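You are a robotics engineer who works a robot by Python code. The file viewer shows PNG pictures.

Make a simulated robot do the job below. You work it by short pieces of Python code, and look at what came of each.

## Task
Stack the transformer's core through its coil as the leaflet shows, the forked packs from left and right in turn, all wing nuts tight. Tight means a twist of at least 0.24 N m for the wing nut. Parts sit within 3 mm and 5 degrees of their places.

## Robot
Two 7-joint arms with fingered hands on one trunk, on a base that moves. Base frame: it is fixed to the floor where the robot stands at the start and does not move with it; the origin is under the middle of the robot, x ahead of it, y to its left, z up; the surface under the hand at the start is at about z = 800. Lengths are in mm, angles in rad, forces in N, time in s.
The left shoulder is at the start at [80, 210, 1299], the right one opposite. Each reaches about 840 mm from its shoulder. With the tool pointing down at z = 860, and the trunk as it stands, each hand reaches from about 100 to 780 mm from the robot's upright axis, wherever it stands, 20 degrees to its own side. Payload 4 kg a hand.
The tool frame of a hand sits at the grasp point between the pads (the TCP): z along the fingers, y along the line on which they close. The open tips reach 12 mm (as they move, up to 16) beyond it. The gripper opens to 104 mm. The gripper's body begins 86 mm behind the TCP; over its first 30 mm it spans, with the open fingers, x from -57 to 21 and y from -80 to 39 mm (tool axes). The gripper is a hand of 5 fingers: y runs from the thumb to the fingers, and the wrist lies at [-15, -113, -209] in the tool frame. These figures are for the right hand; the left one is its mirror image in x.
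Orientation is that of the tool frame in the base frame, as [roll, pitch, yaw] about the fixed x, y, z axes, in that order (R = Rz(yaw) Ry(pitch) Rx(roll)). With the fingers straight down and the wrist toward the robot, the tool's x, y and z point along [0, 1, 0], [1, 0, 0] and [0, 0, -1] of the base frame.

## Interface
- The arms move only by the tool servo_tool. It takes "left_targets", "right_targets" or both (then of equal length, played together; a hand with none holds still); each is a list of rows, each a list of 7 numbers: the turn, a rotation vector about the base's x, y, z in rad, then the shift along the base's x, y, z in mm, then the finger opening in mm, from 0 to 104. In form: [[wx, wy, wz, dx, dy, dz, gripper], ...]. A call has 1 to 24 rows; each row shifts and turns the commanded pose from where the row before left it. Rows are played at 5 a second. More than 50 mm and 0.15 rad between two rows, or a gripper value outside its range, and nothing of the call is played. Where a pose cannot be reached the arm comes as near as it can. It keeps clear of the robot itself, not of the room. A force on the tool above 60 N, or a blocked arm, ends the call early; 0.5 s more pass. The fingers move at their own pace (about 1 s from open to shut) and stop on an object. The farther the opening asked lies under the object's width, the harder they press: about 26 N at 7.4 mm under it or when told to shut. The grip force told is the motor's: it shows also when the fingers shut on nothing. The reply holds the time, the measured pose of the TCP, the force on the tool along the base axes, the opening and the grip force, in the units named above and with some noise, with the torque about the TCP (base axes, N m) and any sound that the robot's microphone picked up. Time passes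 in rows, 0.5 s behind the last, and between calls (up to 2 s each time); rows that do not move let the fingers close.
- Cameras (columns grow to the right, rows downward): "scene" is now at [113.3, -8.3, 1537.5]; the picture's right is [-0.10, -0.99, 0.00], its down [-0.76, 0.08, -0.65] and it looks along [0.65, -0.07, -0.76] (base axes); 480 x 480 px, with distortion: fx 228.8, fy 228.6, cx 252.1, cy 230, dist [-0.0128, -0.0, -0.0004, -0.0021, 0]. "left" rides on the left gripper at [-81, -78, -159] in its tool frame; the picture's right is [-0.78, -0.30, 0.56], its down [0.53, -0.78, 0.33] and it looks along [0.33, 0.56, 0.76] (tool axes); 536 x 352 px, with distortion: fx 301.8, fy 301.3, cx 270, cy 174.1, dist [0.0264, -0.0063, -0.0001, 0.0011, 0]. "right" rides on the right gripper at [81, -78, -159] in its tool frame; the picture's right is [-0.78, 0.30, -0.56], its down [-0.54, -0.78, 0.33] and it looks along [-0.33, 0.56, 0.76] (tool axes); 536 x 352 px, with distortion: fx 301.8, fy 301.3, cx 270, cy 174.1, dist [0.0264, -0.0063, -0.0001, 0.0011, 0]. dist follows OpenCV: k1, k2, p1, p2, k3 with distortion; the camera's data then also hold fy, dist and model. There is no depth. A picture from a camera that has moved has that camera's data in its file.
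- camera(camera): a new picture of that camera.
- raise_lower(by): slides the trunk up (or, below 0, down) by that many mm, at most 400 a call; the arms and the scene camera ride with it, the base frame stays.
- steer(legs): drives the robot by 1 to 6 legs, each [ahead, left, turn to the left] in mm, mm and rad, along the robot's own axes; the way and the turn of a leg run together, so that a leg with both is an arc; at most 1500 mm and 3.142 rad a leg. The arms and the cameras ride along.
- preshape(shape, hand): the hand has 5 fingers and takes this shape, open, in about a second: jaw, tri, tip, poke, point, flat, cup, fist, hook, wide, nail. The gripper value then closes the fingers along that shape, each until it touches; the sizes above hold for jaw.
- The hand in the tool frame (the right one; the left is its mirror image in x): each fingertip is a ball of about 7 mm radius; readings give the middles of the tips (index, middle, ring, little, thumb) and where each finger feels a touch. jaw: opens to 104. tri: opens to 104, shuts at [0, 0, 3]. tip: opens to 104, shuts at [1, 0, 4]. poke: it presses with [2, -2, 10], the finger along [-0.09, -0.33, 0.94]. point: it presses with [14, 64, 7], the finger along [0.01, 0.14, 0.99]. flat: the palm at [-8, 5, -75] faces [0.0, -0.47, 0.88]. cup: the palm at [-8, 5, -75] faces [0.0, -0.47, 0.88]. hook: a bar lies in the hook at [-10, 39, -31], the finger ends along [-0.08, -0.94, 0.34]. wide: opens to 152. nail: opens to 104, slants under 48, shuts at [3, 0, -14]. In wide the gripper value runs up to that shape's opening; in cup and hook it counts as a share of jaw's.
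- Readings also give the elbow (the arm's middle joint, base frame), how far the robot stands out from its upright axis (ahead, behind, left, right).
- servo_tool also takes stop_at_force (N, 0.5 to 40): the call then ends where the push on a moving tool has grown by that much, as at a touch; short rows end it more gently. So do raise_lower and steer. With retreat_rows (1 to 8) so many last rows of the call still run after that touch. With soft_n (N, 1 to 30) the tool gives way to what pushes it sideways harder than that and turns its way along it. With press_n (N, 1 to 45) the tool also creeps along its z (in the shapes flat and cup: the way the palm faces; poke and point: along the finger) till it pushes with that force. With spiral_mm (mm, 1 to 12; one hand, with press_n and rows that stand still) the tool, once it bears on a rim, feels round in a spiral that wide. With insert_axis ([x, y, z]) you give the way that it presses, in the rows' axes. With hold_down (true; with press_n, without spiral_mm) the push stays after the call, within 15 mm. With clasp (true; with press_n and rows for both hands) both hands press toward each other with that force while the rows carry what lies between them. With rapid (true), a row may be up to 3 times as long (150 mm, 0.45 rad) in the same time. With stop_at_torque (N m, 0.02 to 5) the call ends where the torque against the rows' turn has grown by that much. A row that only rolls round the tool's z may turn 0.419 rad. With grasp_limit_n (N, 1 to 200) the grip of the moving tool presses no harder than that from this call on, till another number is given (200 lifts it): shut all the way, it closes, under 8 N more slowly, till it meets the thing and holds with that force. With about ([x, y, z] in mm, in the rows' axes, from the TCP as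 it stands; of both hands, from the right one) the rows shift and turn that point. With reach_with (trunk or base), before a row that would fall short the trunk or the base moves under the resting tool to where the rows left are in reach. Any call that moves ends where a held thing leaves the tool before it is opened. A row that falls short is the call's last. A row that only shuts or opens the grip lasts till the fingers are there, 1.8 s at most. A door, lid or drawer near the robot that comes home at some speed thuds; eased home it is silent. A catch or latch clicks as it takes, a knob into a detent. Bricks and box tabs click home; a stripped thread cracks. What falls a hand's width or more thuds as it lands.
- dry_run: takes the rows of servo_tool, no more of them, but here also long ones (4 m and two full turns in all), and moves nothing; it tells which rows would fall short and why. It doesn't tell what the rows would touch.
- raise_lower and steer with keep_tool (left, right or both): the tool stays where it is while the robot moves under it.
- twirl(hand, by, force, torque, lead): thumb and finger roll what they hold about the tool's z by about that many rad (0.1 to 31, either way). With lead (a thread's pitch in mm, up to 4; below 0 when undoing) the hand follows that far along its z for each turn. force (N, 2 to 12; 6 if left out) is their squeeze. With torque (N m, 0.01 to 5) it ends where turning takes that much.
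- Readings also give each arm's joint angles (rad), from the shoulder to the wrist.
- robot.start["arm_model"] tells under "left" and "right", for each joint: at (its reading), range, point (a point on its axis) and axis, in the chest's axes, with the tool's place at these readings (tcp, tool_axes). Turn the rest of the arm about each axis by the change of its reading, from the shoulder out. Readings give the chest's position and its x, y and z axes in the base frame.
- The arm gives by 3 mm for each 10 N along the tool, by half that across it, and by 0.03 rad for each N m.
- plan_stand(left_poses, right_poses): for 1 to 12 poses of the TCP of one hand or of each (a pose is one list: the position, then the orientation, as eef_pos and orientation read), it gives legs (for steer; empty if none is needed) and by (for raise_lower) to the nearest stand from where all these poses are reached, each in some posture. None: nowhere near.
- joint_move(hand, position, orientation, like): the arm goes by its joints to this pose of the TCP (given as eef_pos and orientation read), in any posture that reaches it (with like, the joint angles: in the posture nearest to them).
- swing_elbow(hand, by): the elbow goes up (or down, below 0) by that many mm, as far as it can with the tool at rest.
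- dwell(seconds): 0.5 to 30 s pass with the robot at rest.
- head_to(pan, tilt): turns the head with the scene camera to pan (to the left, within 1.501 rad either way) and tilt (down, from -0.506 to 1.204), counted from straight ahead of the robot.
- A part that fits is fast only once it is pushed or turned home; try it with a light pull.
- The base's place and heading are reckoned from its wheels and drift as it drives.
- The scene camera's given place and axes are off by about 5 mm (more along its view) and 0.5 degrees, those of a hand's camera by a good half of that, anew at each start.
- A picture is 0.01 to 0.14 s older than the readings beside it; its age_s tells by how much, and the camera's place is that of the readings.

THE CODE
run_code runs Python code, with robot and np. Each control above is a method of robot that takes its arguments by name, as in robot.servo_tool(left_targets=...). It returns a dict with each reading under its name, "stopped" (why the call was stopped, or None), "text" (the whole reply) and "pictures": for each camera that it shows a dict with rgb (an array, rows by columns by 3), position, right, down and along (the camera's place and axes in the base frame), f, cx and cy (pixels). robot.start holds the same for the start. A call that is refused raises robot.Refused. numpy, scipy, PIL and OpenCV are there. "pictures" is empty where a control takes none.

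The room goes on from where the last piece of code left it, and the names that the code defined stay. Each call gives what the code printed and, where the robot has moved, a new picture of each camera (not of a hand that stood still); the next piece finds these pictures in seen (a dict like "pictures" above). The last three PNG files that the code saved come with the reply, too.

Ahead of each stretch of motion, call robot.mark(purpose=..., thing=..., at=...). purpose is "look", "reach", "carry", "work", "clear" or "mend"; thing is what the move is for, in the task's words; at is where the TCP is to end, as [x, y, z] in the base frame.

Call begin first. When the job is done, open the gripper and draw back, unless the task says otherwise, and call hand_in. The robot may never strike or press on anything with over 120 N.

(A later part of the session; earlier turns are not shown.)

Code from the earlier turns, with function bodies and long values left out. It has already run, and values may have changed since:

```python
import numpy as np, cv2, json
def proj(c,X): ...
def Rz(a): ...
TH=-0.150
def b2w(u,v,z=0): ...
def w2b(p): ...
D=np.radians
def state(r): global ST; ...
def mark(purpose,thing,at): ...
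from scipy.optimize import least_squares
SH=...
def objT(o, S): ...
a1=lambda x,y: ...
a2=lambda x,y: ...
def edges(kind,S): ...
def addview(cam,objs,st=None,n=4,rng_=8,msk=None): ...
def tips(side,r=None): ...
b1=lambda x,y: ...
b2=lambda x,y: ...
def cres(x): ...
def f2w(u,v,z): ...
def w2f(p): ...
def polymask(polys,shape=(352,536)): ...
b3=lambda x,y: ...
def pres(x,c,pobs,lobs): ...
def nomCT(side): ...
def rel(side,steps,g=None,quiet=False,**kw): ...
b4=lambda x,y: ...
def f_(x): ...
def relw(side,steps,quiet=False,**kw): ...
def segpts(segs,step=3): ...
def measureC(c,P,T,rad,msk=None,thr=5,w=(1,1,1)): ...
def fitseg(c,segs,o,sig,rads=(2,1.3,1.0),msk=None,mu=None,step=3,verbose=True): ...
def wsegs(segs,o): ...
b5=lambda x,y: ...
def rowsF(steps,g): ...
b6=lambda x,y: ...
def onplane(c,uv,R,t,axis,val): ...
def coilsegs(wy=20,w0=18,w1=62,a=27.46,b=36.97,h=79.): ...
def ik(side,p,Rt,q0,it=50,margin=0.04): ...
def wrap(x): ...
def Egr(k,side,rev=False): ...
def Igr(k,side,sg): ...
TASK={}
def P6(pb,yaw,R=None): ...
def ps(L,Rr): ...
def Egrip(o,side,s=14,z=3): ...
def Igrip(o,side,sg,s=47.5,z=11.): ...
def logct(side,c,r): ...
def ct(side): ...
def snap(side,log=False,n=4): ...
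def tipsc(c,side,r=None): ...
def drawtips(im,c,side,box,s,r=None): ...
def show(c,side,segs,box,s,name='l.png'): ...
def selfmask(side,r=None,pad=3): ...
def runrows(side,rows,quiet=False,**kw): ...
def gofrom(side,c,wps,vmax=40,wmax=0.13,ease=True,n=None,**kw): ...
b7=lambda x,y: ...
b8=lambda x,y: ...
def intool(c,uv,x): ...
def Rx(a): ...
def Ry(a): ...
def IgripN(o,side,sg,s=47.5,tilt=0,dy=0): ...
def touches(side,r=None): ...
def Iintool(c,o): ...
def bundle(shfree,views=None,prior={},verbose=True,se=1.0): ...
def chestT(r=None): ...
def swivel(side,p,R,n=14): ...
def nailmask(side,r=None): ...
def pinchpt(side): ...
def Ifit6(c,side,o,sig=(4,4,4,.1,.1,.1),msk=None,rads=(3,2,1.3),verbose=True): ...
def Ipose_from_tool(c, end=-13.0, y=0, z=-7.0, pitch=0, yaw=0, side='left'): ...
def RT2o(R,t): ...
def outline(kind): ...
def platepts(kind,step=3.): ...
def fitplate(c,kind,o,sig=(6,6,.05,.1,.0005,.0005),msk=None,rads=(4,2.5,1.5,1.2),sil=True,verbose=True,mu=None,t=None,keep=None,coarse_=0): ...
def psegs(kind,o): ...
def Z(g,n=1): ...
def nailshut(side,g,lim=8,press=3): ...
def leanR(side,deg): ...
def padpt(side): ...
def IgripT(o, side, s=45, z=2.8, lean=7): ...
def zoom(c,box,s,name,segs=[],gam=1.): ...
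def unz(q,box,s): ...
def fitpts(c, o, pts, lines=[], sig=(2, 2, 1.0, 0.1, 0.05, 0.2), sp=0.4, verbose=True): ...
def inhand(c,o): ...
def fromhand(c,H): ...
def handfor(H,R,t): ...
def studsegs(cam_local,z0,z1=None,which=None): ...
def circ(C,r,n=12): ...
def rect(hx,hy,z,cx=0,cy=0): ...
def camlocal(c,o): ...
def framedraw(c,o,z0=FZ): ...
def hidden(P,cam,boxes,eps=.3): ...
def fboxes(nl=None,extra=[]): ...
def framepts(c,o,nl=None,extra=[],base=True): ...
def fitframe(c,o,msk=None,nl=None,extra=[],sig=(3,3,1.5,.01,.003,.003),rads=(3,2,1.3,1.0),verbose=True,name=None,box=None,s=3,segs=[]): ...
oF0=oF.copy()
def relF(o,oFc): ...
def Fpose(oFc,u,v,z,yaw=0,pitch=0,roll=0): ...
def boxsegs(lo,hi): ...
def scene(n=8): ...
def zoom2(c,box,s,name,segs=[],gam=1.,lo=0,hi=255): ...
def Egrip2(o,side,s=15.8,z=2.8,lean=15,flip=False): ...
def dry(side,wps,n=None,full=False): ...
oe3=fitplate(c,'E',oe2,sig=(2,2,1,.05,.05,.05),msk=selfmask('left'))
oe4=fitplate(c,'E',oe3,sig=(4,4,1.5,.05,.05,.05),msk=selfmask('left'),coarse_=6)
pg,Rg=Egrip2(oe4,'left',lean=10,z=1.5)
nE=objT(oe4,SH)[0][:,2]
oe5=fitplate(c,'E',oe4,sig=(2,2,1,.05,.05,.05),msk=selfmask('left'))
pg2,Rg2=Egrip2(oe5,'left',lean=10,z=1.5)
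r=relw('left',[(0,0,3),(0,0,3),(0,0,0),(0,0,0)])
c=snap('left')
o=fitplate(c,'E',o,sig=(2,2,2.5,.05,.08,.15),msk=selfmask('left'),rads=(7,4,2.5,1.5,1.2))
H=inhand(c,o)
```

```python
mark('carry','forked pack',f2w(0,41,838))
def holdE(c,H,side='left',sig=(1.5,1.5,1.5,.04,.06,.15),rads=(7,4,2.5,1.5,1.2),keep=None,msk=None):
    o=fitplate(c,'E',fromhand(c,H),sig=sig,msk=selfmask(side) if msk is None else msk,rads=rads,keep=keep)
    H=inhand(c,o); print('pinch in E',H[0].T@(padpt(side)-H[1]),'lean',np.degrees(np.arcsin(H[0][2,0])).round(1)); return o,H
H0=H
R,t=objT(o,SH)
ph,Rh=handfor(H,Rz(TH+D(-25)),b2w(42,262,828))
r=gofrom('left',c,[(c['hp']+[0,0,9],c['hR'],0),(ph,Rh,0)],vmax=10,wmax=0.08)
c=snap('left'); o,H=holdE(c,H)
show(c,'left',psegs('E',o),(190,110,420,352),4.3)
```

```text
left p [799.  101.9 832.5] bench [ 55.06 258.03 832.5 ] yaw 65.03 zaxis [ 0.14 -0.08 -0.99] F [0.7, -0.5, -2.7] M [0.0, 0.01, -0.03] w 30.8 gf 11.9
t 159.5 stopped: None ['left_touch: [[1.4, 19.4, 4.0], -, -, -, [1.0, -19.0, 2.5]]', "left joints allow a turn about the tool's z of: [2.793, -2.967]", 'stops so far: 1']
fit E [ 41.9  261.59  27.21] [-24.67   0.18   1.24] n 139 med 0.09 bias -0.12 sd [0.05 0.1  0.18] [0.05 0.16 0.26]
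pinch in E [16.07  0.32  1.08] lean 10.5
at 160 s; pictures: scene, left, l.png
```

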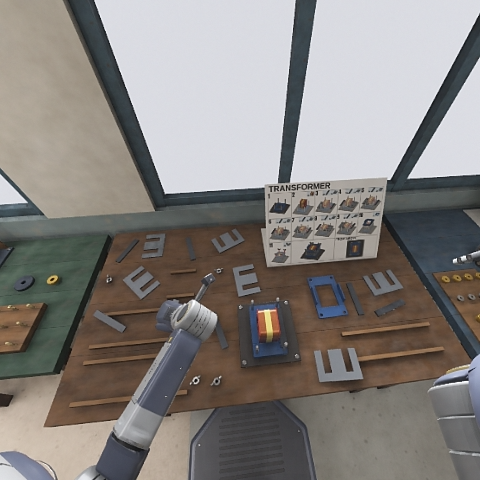

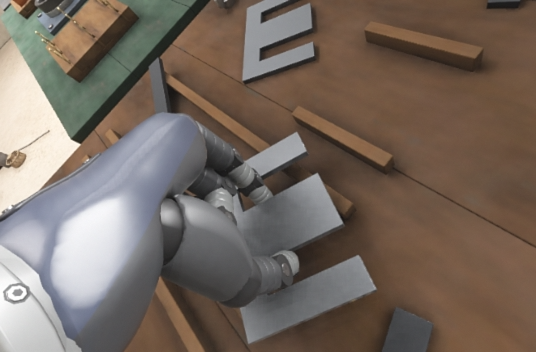

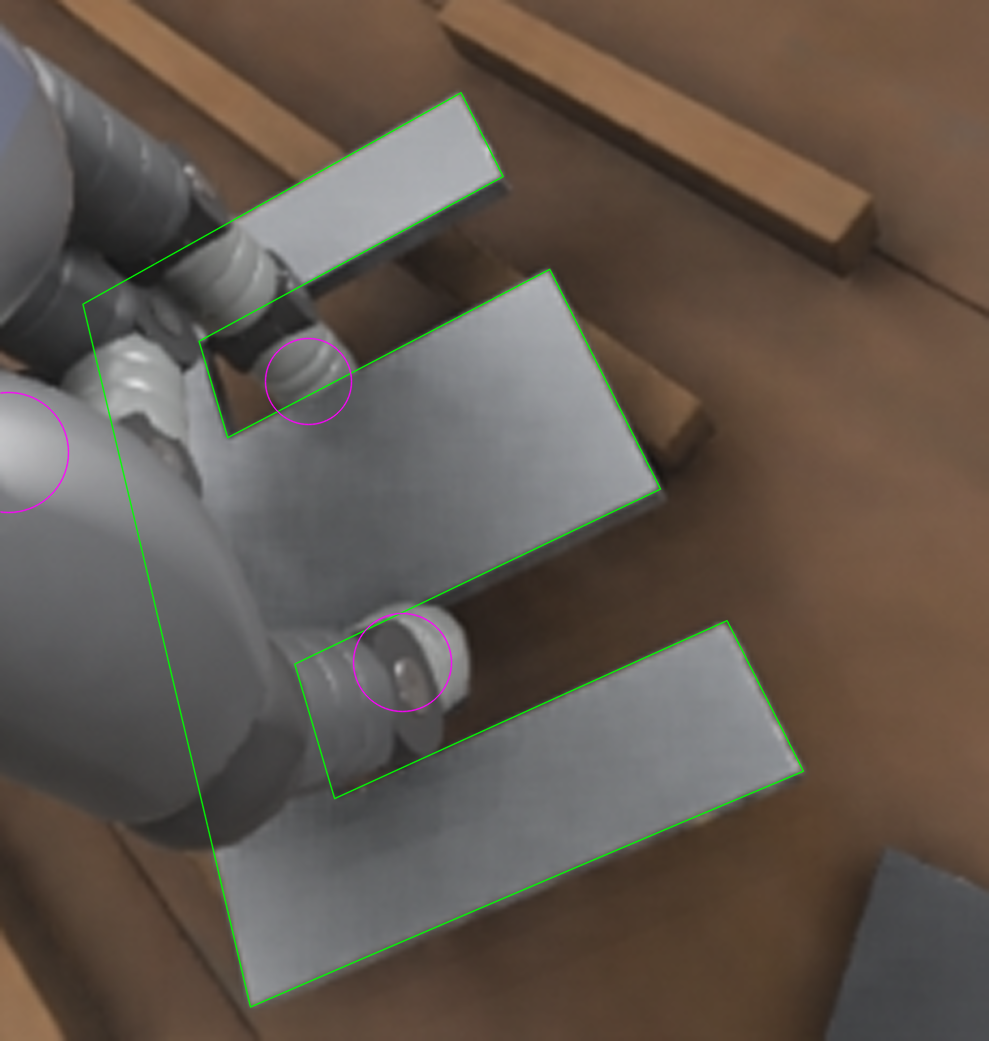

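```python
def Epose(oFc,side,u,vabs,z,yaw=0,pitch=0):
    # E origin (spine's inner edge) at |v|=vabs, tips toward the coil; pitch>0: tips down
    sg=1 if side=='left' else -1
    RF,tF=objT(oFc,SH); return RF@Rz(D(yaw-90*sg))@Ry(D(pitch)), RF@np.array([u,sg*vabs,z])+tF
ph,Rh=handfor(H,*Epose(oF0,'left',-0.8,110,35.5,-0.6))
ph1,Rh1=handfor(H,*Epose(oF0,'left',8,165,40,12))
wps=[(ph1,Rh1,0),(ph,Rh,0)]
dry('left',wps+[(handfor(H,*Epose(oF0,'left',-0.8,56,35.5,-0.6))[0],Rh,0)])
r=gofrom('left',c,wps,vmax=25,wmax=0.13)
c=snap('left'); o,H=holdE(c,H)
def platemask(c,kind,o,pad=3,m=None):
    m=np.zeros((352,536),np.uint8) if m is None else m.copy(); R,t=objT(o,SH); pts=np.array(outline(kind),float)
    for z in (0,SH['t']):
        q=proj(c,np.c_[pts,np.full(len(pts),z)]@R.T+t); cv2.fillPoly(m,[np.round(q).astype(np.int32)],1); cv2.polylines(m,[np.round(q).astype(np.int32)],True,1,2*pad)
    return m
oFc=fitframe(c,oF0,platemask(c,'E',o,m=selfmask('left')),name='l.png',box=(190,40,536,352),s=3.6,segs=psegs('E',o))
print(relF(o,oFc))
```

```text
every row is in reach
left p [719.  -45.4 841. ] bench [ -2.03 100.42 841.  ] yaw -0.41 zaxis [-0.03 -0.18 -0.98] F [0.3, 0.5, -2.2] M [0.01, 0.0, 0.01] w 30.8 gf 12.4
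t 162.1 stopped: None ['left_touch: [[1.0, 19.2, 4.6], -, -, -, [0.0, -18.8, 3.1]]', "left joints allow a turn about the tool's z of: [2.443, -1.396]", 'stops so far: 1']
fit E [ -0.79 114.25  35.35] [-89.95   0.24  -0.27] n 138 med 0.09 bias -0.01 sd [0.09 0.06 0.18] [0.06 0.16 0.24]
pinch in E [16.28  0.16  1.63] lean 10.1
frame [ 1.22  4.8  -1.34] [ 0.26 -0.06  0.03] n 219 / 411 med 0.24 sd [0.06 0.05 0.19] [0.03 0.06 0.11]
[ -1.54 109.41  36.8  -90.2   -0.21   0.26]
at 162 s; pictures: scene, left, l.png
```

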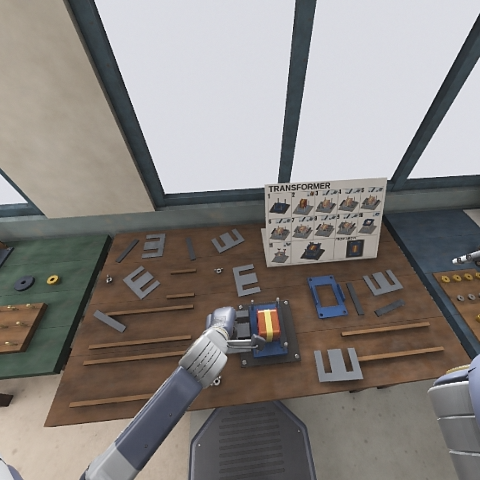

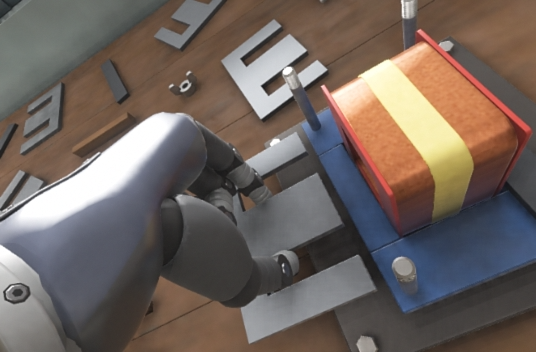

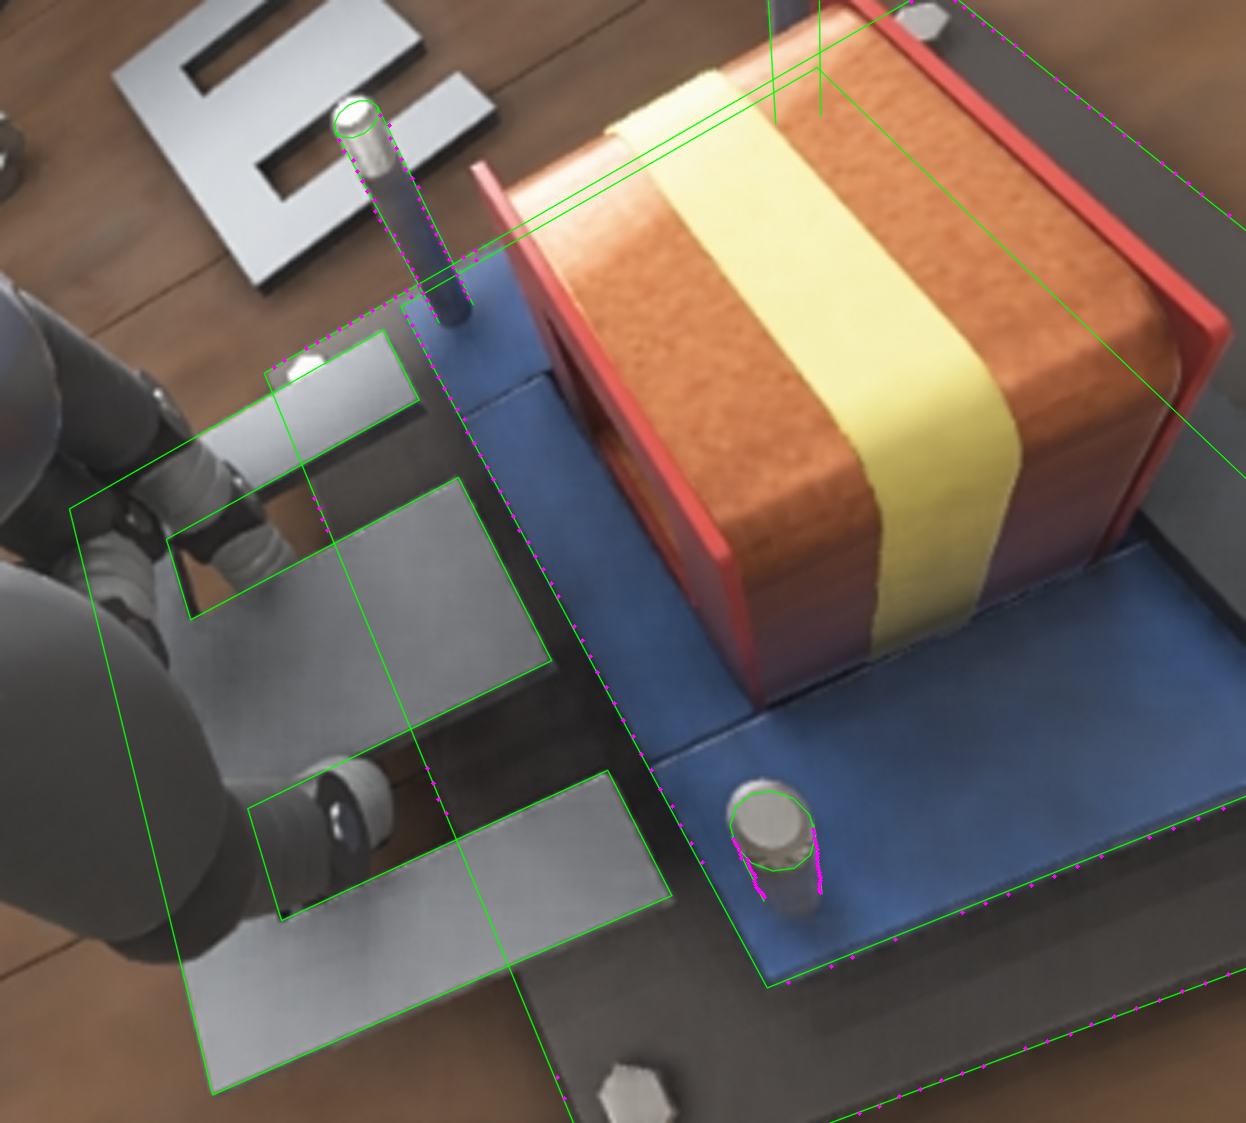

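```python
CD=dict(a=37.,b=27.5,f=2.5,top=86.5,w=20.,w1=67.5)
def coil_segs(side,zlow=28):
    sg=1 if side=='left' else -1; a,b,f,h=CD['a'],CD['b'],CD['f'],CD['top']
    return [((-a+2,sg*b,h),(a-2,sg*b,h)),((-a+2,sg*(b-f),h),(a-2,sg*(b-f),h)),((-a+2,-sg*b,h),(a-2,-sg*b,h)),
            ((-a,sg*b,zlow),(-a,sg*b,h-3)),((-a,sg*(b-f),zlow),(-a,sg*(b-f),h-3)),((-a,-sg*b,zlow+6),(-a,-sg*b,h-3)),((a,sg*b,zlow),(a,sg*b,h-3)),
            ((CD['w'],sg*b,zlow),(CD['w'],sg*b,CD['w1']-3)),((-a,sg*(b-.3),h),(-a,sg*(b-f+.3),h)),((a,sg*(b-.3),h),(a,sg*(b-f+.3),h))]
def compose(oFc,rel):
    RF,tF=objT(oFc,SH); return RT2o(RF@Rz(D(rel[3])),RF@np.array(rel[:3],float)+tF)
ocl=compose(oFc,(-0.9,1,0,-1.3))
zoom2(c,(310,30,536,250),3,'l.png',wsegs(coil_segs('left'),ocl),0.8)
oc_=fitseg(c,coil_segs('left'),ocl,(1,1,2,.02,.005,.005),rads=(3,2,1.3,1.0))
print(relF(oc_,oFc))
zoom(c,(310,20,536,250),5,'r.png',wsegs(coil_segs('left'),oc_),0.8)
```

```text
fit [ 0.58  5.4  -2.47] [-1.15  0.12  0.47] n 133 / 155 med 0.16 sd [0.16 0.11 0.1 ] [0.05 0.09 0.13]
[-0.63  0.6  -1.13 -1.4   0.44  0.18]
at 162 s; pictures: l.png, r.png
```

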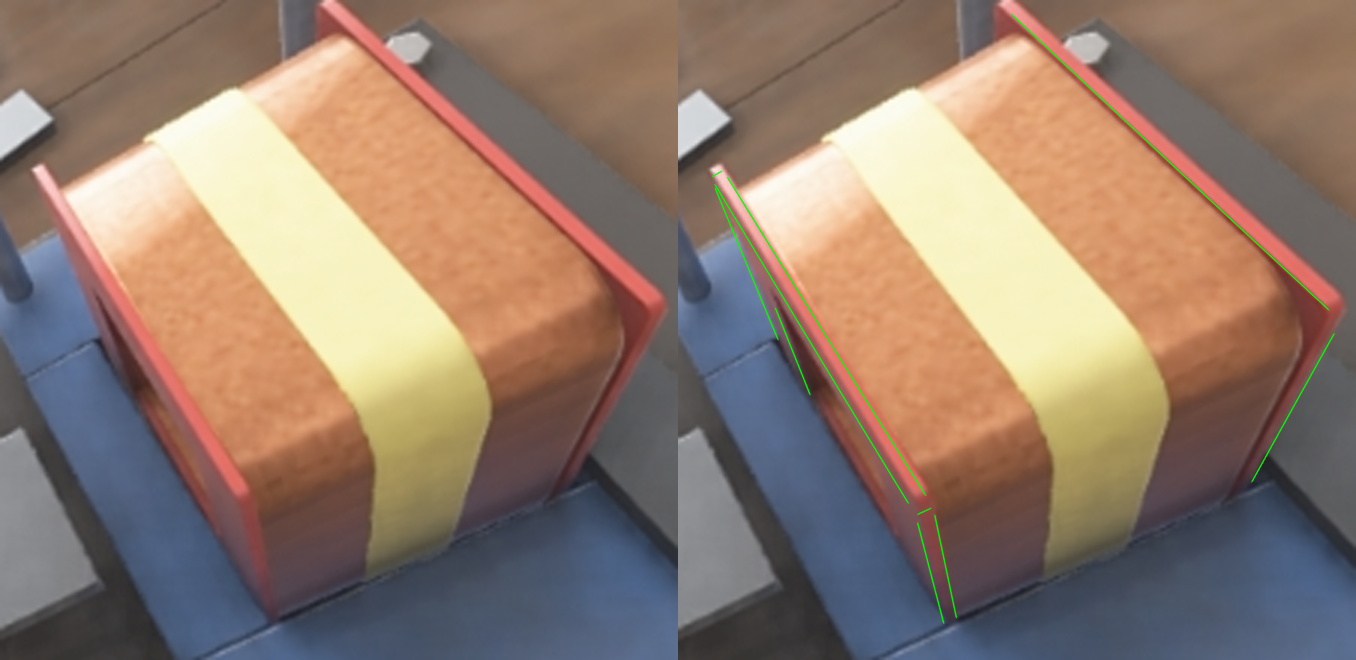

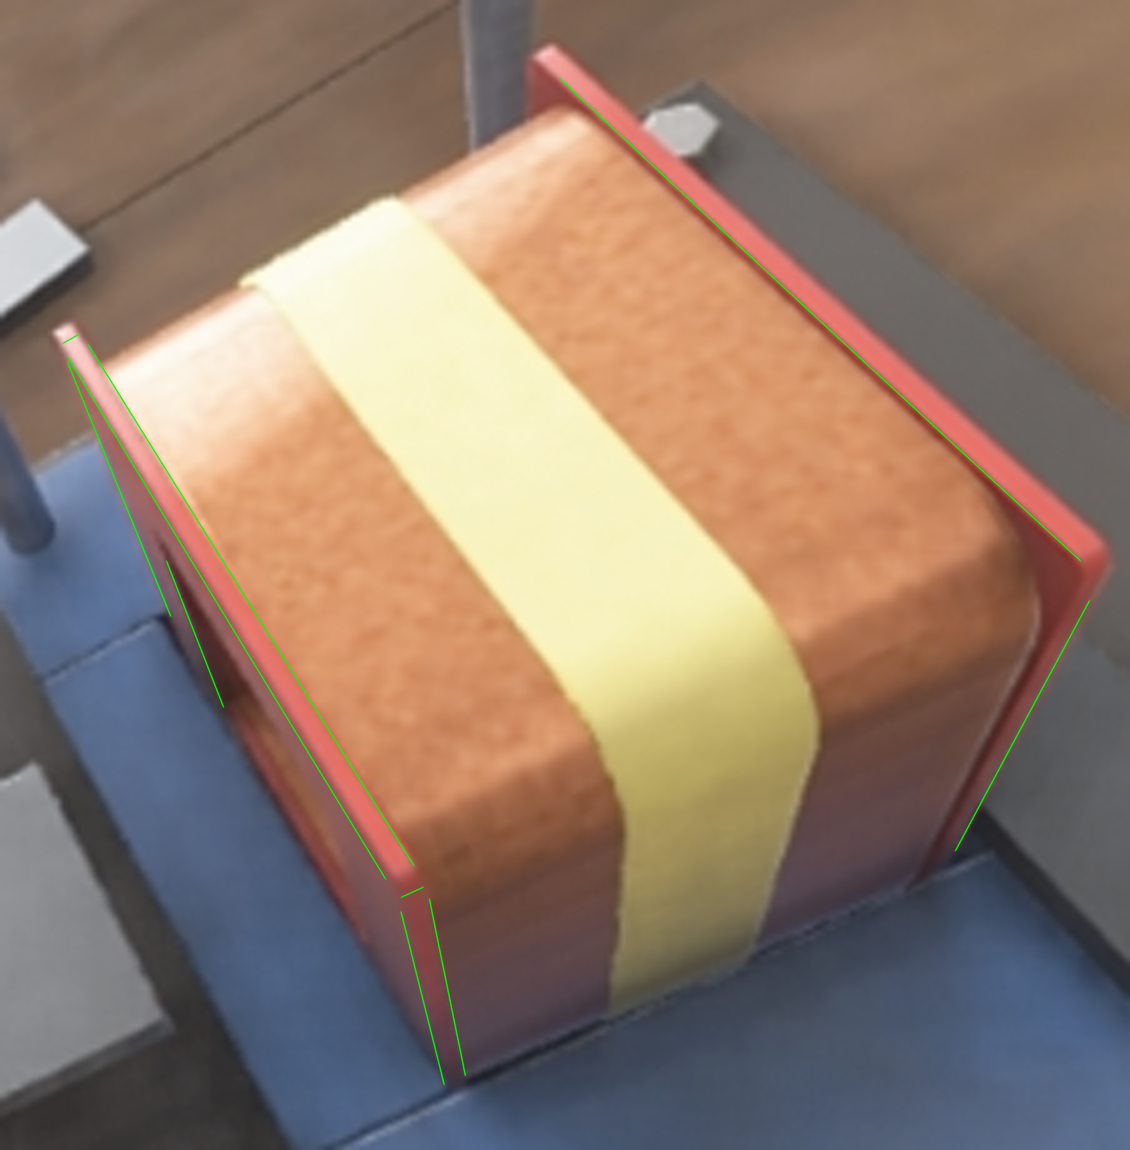

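```python
def fitcoil(c,oFc,side,x0=(-0.7,0.8,-1.3,89.5,37.,27.5),sig=(1,1,1,2,.5,.5),msk=None,rads=(2,1.3,1.0,1.0),zlow=28,name=None,box=None,s=5):
    x=np.array(x0,float); mu=x.copy(); sig=np.array(sig,float); old=dict(CD)
    def model(x,n=None):
        CD.update(top=x[3],a=x[4],b=x[5]); sg=coil_segs(side,zlow)[:8]+[((-x[4]+2,(-1 if side=='left' else 1)*(x[5]-CD['f']),x[3]),(x[4]-2,(-1 if side=='left' else 1)*(x[5]-CD['f']),x[3]))]
        o=compose(oFc,(x[0],x[1],0,x[2])); W=wsegs(sg,o)
        P=np.concatenate([np.linspace(a,b,18) for a,b in W]); T=np.concatenate([np.tile((b-a)/np.linalg.norm(b-a),(18,1)) for a,b in W])
        return P,T,W
    for rad in rads:
        P,T,W=model(x); i,m,n=measureC(c,P,T,rad,msk)
        def res(x):
            r=((proj(c,model(x)[0][i])-m)*n).sum(1)
            return np.r_[np.sign(r)*.3*np.sqrt(np.log1p((r/.3)**2))/0.5,(x-mu)/sig]
        sol=least_squares(res,x); x=sol.x
    print('coil',x,'n',len(i),'med',(np.median(np.abs(sol.fun[:-6]))*.5).round(2),'sd',np.sqrt(np.diag(np.linalg.inv(sol.jac.T@sol.jac))))
    if name: zoom(c,box,s,name,model(x)[2],0.8)
    CD.update(old); return x
xc=fitcoil(c,oFc,'left',name='r.png',box=(310,20,536,250))
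xc=fitcoil(c,oFc,'left',x0=(-0.7,0.8,-1.3,88.,37.,27.5))
```

```text
coil [-0.37  0.34 -1.17 88.9  36.81 27.52] n 141 med 0.16 sd [0.56 0.31 0.07 0.93 0.36 0.21]
coil [-0.27  0.23 -1.15 88.54 36.82 27.6 ] n 141 med 0.16 sd [0.56 0.31 0.07 0.93 0.36 0.21]
at 162 s; pictures: r.png
```

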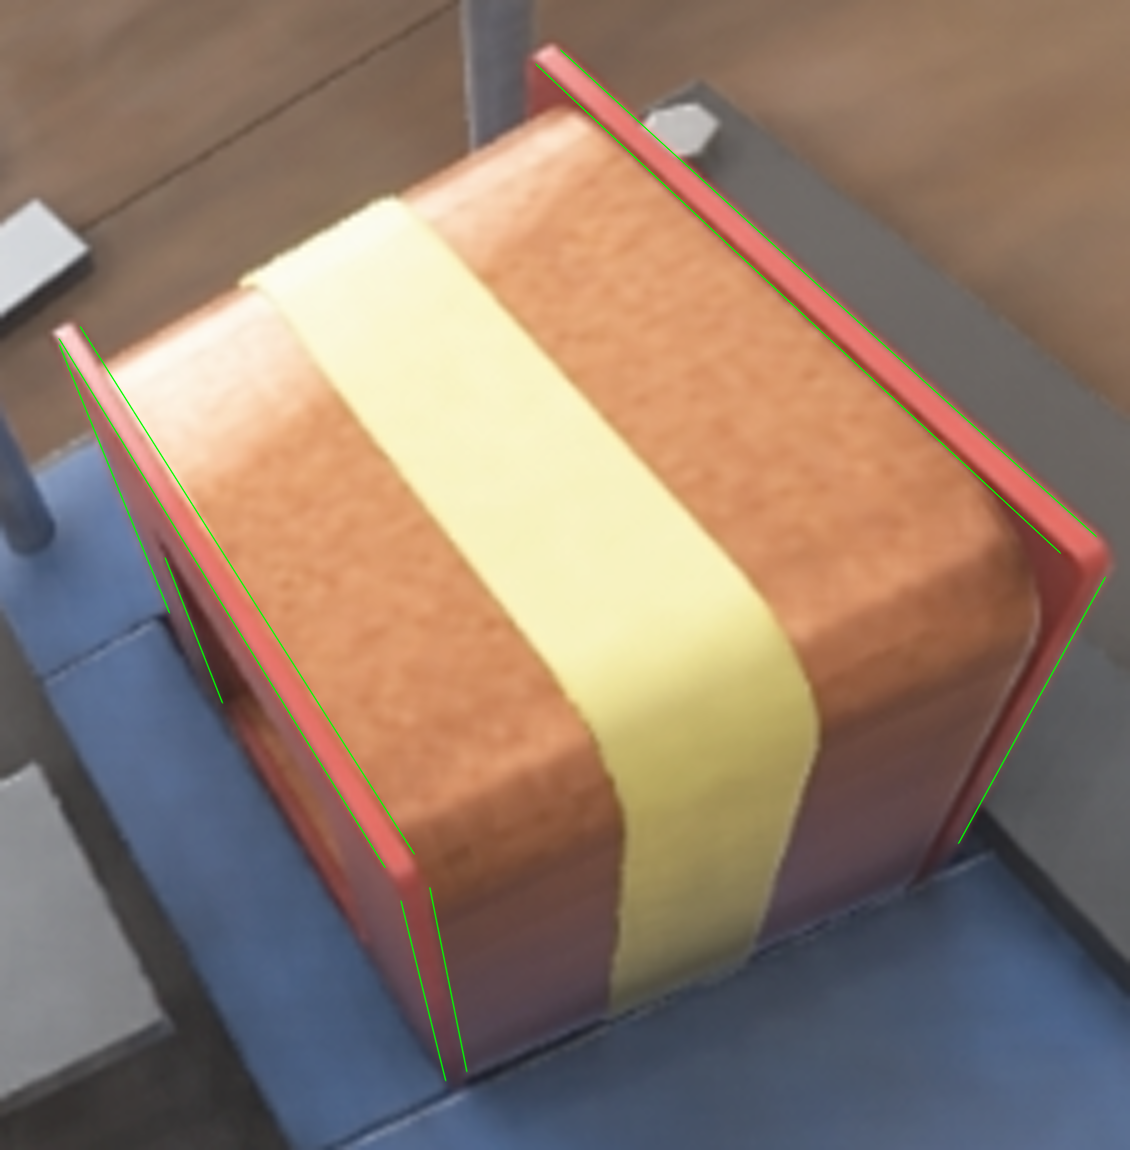

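```python
CD.update(top=88.8,a=36.9,b=27.5)
p1,R1_=handfor(H,*Epose(oFc,'left',0.6,99,35.0,-0.5))
p2,_=handfor(H,*Epose(oFc,'left',0.3,56.5,34.5,-0.5))
r=gofrom('left',c,[(p1,R1_,0),(p2,R1_,0)],vmax=5,stop_at_force=3)
c=snap('left'); 
def coilmask(c,oFc,m=None,pad=3):
    m=np.zeros((352,536),np.uint8) if m is None else m.copy(); R,t=objT(oFc,SH)
    P=np.array([(a*38,b*28.5,z) for a in (-1,1) for b in (-1,1) for z in (26,89.5)]); q=proj(c,P@R.T+t)
    h=cv2.convexHull(np.round(q).astype(np.int32)); cv2.fillPoly(m,[h],1); cv2.polylines(m,[h],True,1,2*pad); return m
o=fromhand(c,H)
oFc=fitframe(c,oF0,platemask(c,'E',o,m=selfmask('left')))
o,H=holdE(c,H,msk=coilmask(c,oFc,selfmask('left')),rads=(3,2,1.5,1.2))
print(relF(o,oFc))
zoom(c,(190,80,470,352),4,'l.png',psegs('E',o),0.8)
```

```text
left p [714.4 -97.7 838.2] bench [  1.24  48.02 838.2 ] yaw -0.7 zaxis [-0.04 -0.17 -0.98] F [1.1, -1.0, -2.9] M [0.01, 0.01, -0.02] w 30.8 gf 11.7
t 165.0 stopped: None ['left_touch: [[1.0, 19.3, 3.9], -, -, -, [-0.3, -19.4, 3.3]]', "left joints allow a turn about the tool's z of: [4.363, -2.967]", 'stops so far: 1']
frame [ 0.95  2.41 -2.7 ] [ 0.46 -0.03  0.  ] n 197 / 405 med 0.16 sd [0.04 0.08 0.25] [0.04 0.09 0.06]
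fit E [ 0.16 61.78 32.27] [-89.98  -0.25   0.46] n 50 med 0.08 bias -0.01 sd [0.19 0.29 0.57] [0.13 0.34 0.96]
pinch in E [16.26  0.08  1.92] lean 10.7
[ -0.31  59.36  34.99 -90.44   0.49  -0.25]
at 165 s; pictures: scene, left, l.png
```

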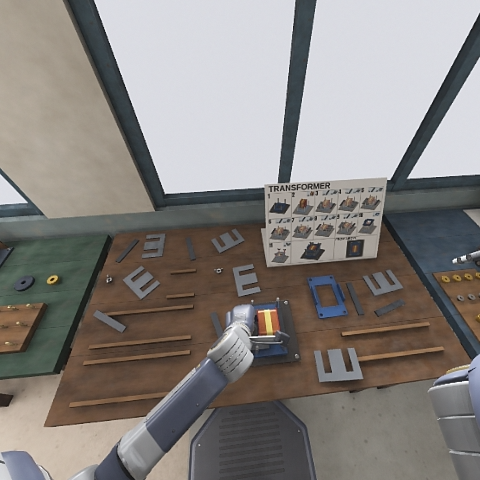

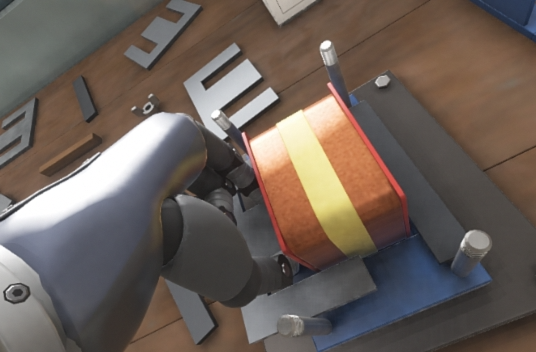

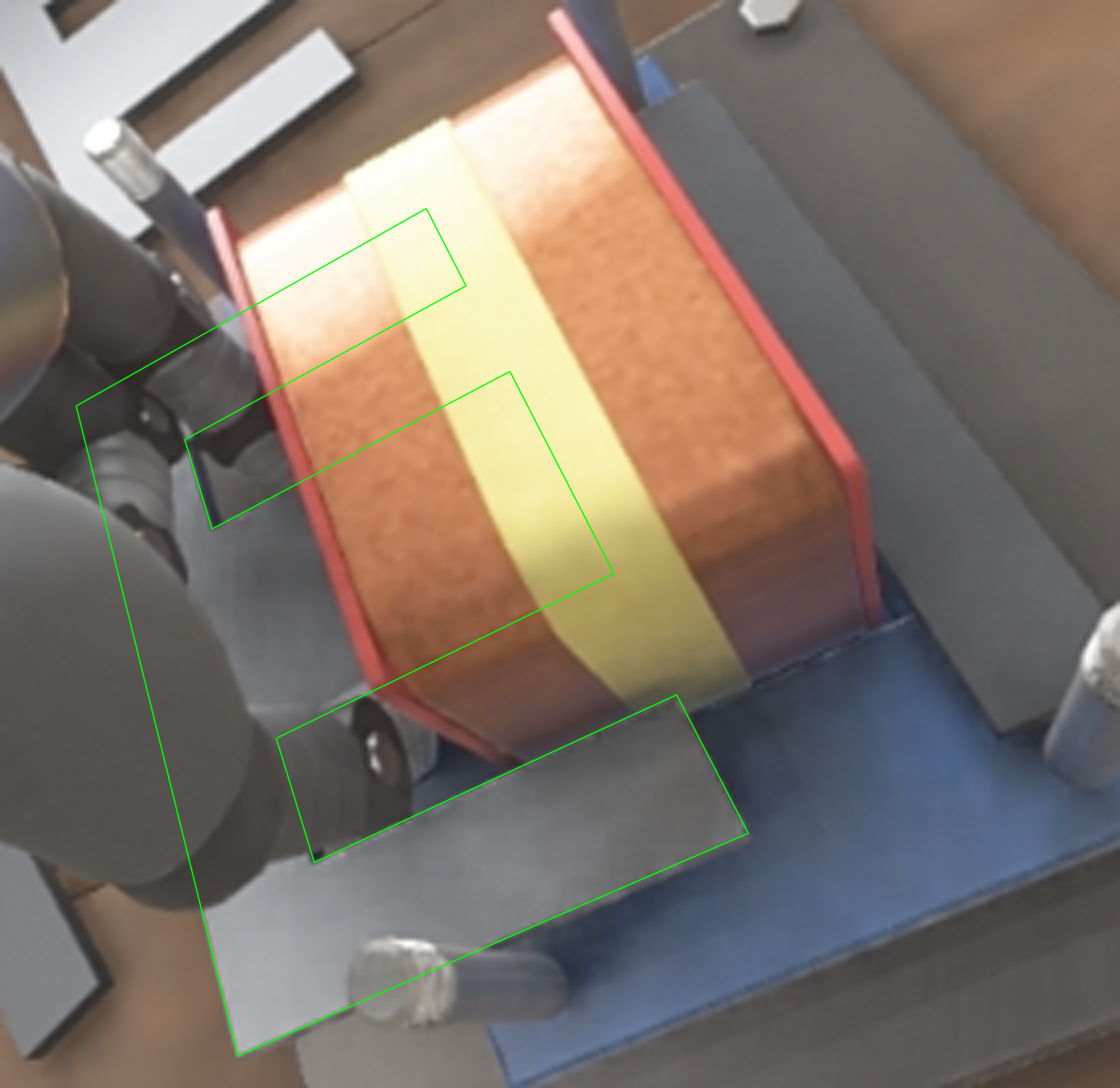

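```python
oi1=fitplate(c,'I',compose(oFc,(0,-41,25.3,0)),sig=(2,2,.3,.03,.002,.002),msk=coilmask(c,oFc),sil=False); print('I of layer 1',relF(oi1,oFc))
r=relw('left',[(0,-3.2,-0.8),(0,0,-1.5),(0,0,-1.2)],stop_at_force=3)
r=runrows('left',Z(36,1)+Z(40.5,2)); touches('left')
c=snap('left')
o=fromhand(c,H); o[2]-=6
oFc=fitframe(c,oF0,platemask(c,'E',o,m=selfmask('left')))
o=compose(oFc,(0,56,25.3,-90.4))
o=fitplate(c,'E',o,sig=(2,2,3,.03,.05,.05),msk=coilmask(c,oFc,selfmask('left')),rads=(5,3,2,1.2))
print(relF(o,oFc))
zoom(c,(190,80,470,352),4,'l.png',psegs('E',o)+psegs('I',compose(oFc,np.r_[relF(oi1,oFc)[:0],(0,-41,25.3,0)])),0.8)
```

```text
fit I [  0.71 -38.51  22.63] [-0.01 -0.03  0.  ] n 50 med 0.08 bias 0.05 sd [0.12 0.08 0.3 ] [0.09 0.11 0.11]
I of layer 1 [ -0.57 -40.92  25.31  -0.47   0.    -0.  ]
left p [714.4 -99.8 839.4] bench [  1.55  45.95 839.4 ] yaw -0.7 zaxis [-0.04 -0.17 -0.98] F [0.6, 0.2, -2.3] M [0.01, 0.03, 0.0] w 30.8 gf 12.2
t 166.1 stopped: stopped in row 3 (left hand): the force on the tool changed by as much as was asked; the commanded pose now lies on the row's line, as far along as the tool got ['left_touch: [[1.3, 18.8, 3.3], -, -, -, [1.8, -19.2, 2.7]]', "left joints allow a turn about the tool's z of: [4.363, -2.967]", 'stops so far: 1', "stopped in row 3 (left hand): the force on the tool changed by as much as was asked; the commanded pose now lies on the row's line, as far along as the tool got"]
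left p [714.4 -99.4 839.1] bench [  1.49  46.34 839.1 ] yaw -0.66 zaxis [-0.04 -0.17 -0.98] F [0.3, -0.3, 0.3] M [0.02, -0.01, 0.02] w 44.6 gf 0.0
t 167.8 stopped: None ['left_mean force: [0.21, -0.07, 0.6]', 'right_mean force: [0.01, -0.04, 0.06]', "left joints allow a turn about the tool's z of: [4.363, -2.967]", 'stops so far: 1']
frame [ 0.86  5.01 -1.99] [ 0.47 -0.02  0.02] n 184 / 405 med 0.16 sd [0.05 0.08 0.26] [0.04 0.09 0.06]
fit E [ 0.48 61.45 25.11] [-89.84   0.95   3.42] n 51 med 0.07 bias 0.21 sd [0.15 0.22 0.48] [0.13 0.36 1.16]
[  0.07  56.43  27.12 -90.28   3.45   0.97]
at 168 s; pictures: scene, left, l.png
```

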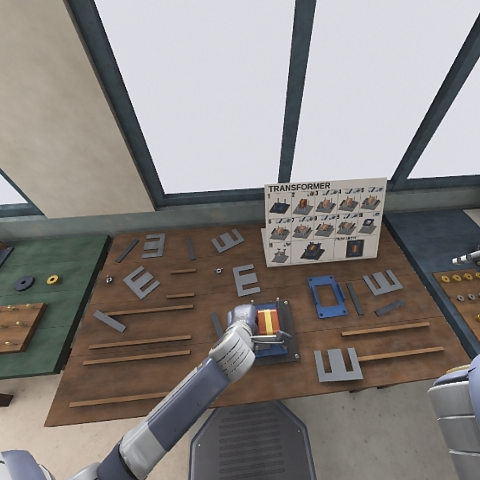

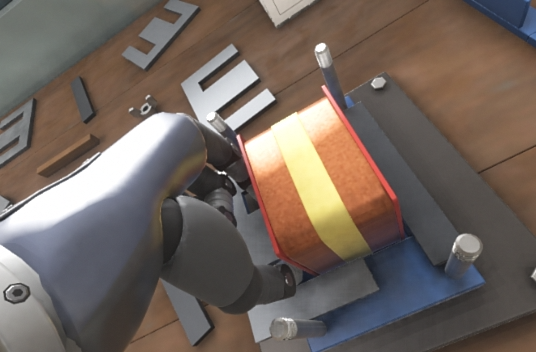

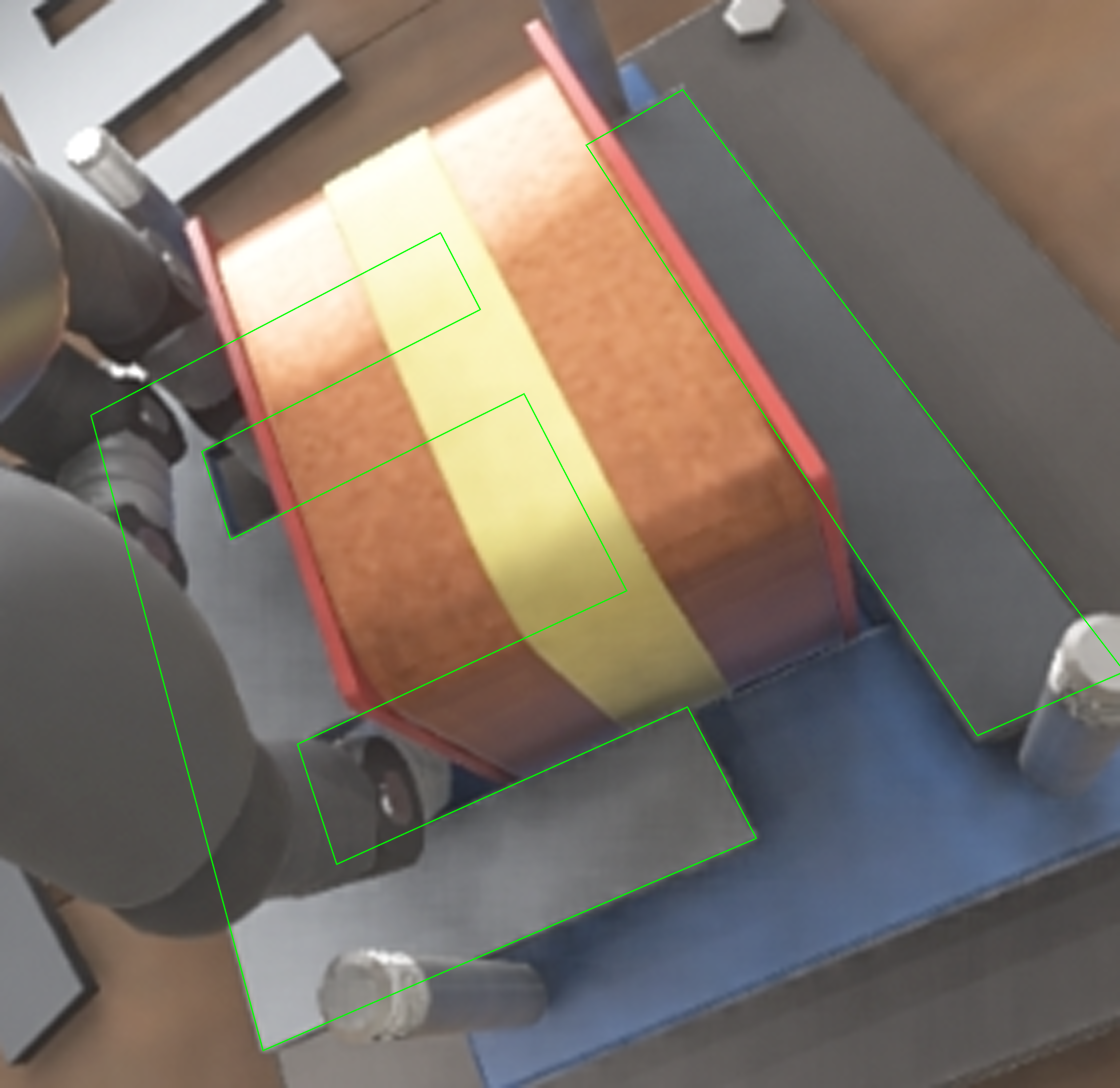

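```python
def padto(oFc,side,u,vabs,z,Rh):
    sg=1 if side=='left' else -1
    RF,tF=objT(oFc,SH); return RF@np.array([u,sg*vabs,z])+tF-Rh@padpt(side)
def padrel(c,oFc,side):
    RF,tF=objT(oFc,SH); return RF.T@(c['hp']+c['hR']@padpt(side)-tF)
print(padrel(c,oFc,'left'))
Rh=c['hR']; zl=25.3
mark('work','forked pack',padto(oFc,'left',0,53,zl+2.8,Rh))
g=44
r=gofrom('left',c,[(padto(oFc,'left',0,42,zl+17,Rh),Rh,g),(padto(oFc,'left',0,86,zl+17,Rh),Rh,g),(padto(oFc,'left',0,89,zl+2.5,Rh),Rh,g)],vmax=11,ease=True)
c=snap('left')
oFc=fitframe(c,oF0,platemask(c,'E',o,m=selfmask('left')))
o=fitplate(c,'E',compose(oFc,(0,56.4,25.3,-90.3)),sig=(2,2,1,.03,.02,.02),msk=coilmask(c,oFc,selfmask('left')),rads=(5,3,2,1.2))
print(relF(o,oFc),padrel(c,oFc,'left'))
zoom(c,(190,50,500,352),4,'l.png',psegs('E',o),0.8)
```

```text
[-0.51 39.88 36.47]
left p [720.8 -51.8 828.6] bench [  0.71  94.37 828.6 ] yaw -0.58 zaxis [-0.04 -0.18 -0.98] F [0.0, 0.5, -0.3] M [0.0, 0.06, 0.03] w 42.9 gf 0.1
t 169.8 stopped: None ["left joints allow a turn about the tool's z of: [4.363, -1.571]", 'stops so far: 1']
frame [ 0.58  4.66 -1.46] [ 0.26 -0.06 -0.03] n 176 / 408 med 0.18 sd [0.05 0.05 0.17] [0.04 0.06 0.1 ]
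fit E [ 0.68 61.87 23.43] [-93.22  -0.79  -0.74] n 34 med 0.32 bias 0.01 sd [0.27 0.21 0.67] [0.27 0.48 0.82]
[  0.38  57.18  24.94 -93.48  -0.69  -0.82] [ 1.22 87.22 27.28]
at 170 s; pictures: scene, left, l.png
```

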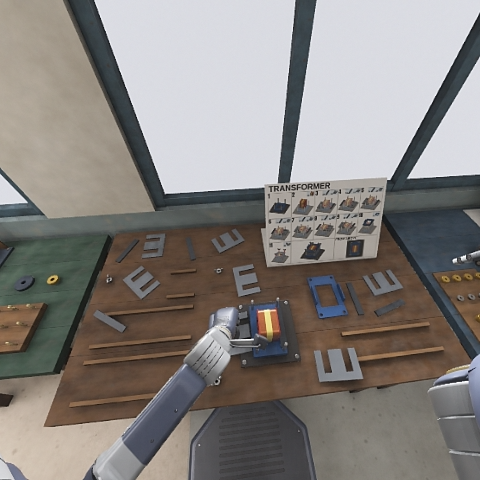

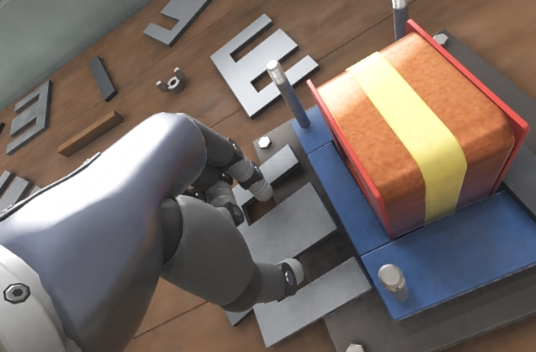

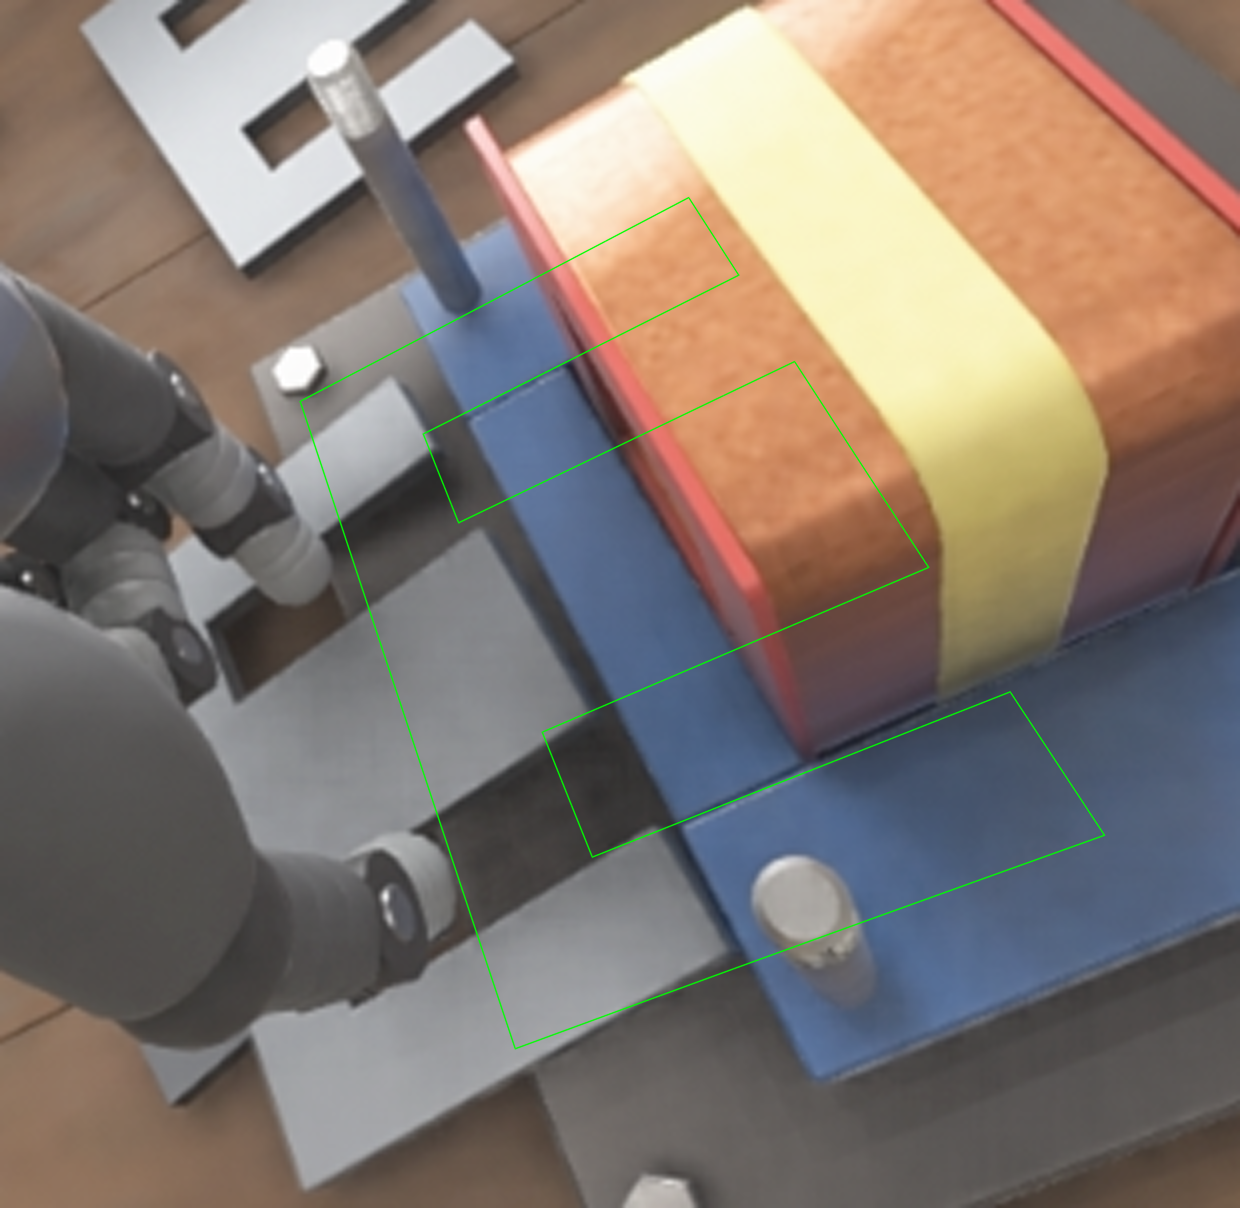

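```python
B2=(190,50,500,352)
o=fitpts(c,compose(oFc,(0,107,6,-88)),[((57,57,5),unz((392,378),B2,4)),((57,38,5),unz((432,458),B2,4)),((57,19,5),unz((478,529),B2,4)),((57,-19,5),unz((592,708),B2,4)),((57,-57,5),unz((733,950),B2,4)),((-19,-57,5),unz((305,1190),B2,4)),((0,19,5),unz((238,703),B2,4))],sig=(10,10,8,.2,.2,.3))
oe=fitplate(c,'E',o,sig=(2,2,2,.03,.05,.05),msk=selfmask('left'))
print(relF(oe,oFc))
zoom(c,B2,4,'l.png',psegs('E',oe),0.8)
scc=scene(); zoom2(scc,(190,290,290,380),7,'s.png',psegs('E',oe),0.8)
```

```text
fit [  0.1  113.15   3.03] [-85.85  -0.44  -8.57] res [ 0.1  0.4  0.6 -1.8  0.8 -0.  -0.3  1.2 -0.6 -0.9  0.3  0.1 -0.8  1. ]
fit E [ -0.09 112.7    3.85] [-86.34  -0.5  -10.05] n 145 med 0.05 bias 0.0 sd [0.09 0.08 0.21] [0.05 0.16 0.18]
[ -0.16 108.03   5.42 -86.56  -9.99  -0.53]
at 170 s; pictures: l.png, s.png
```

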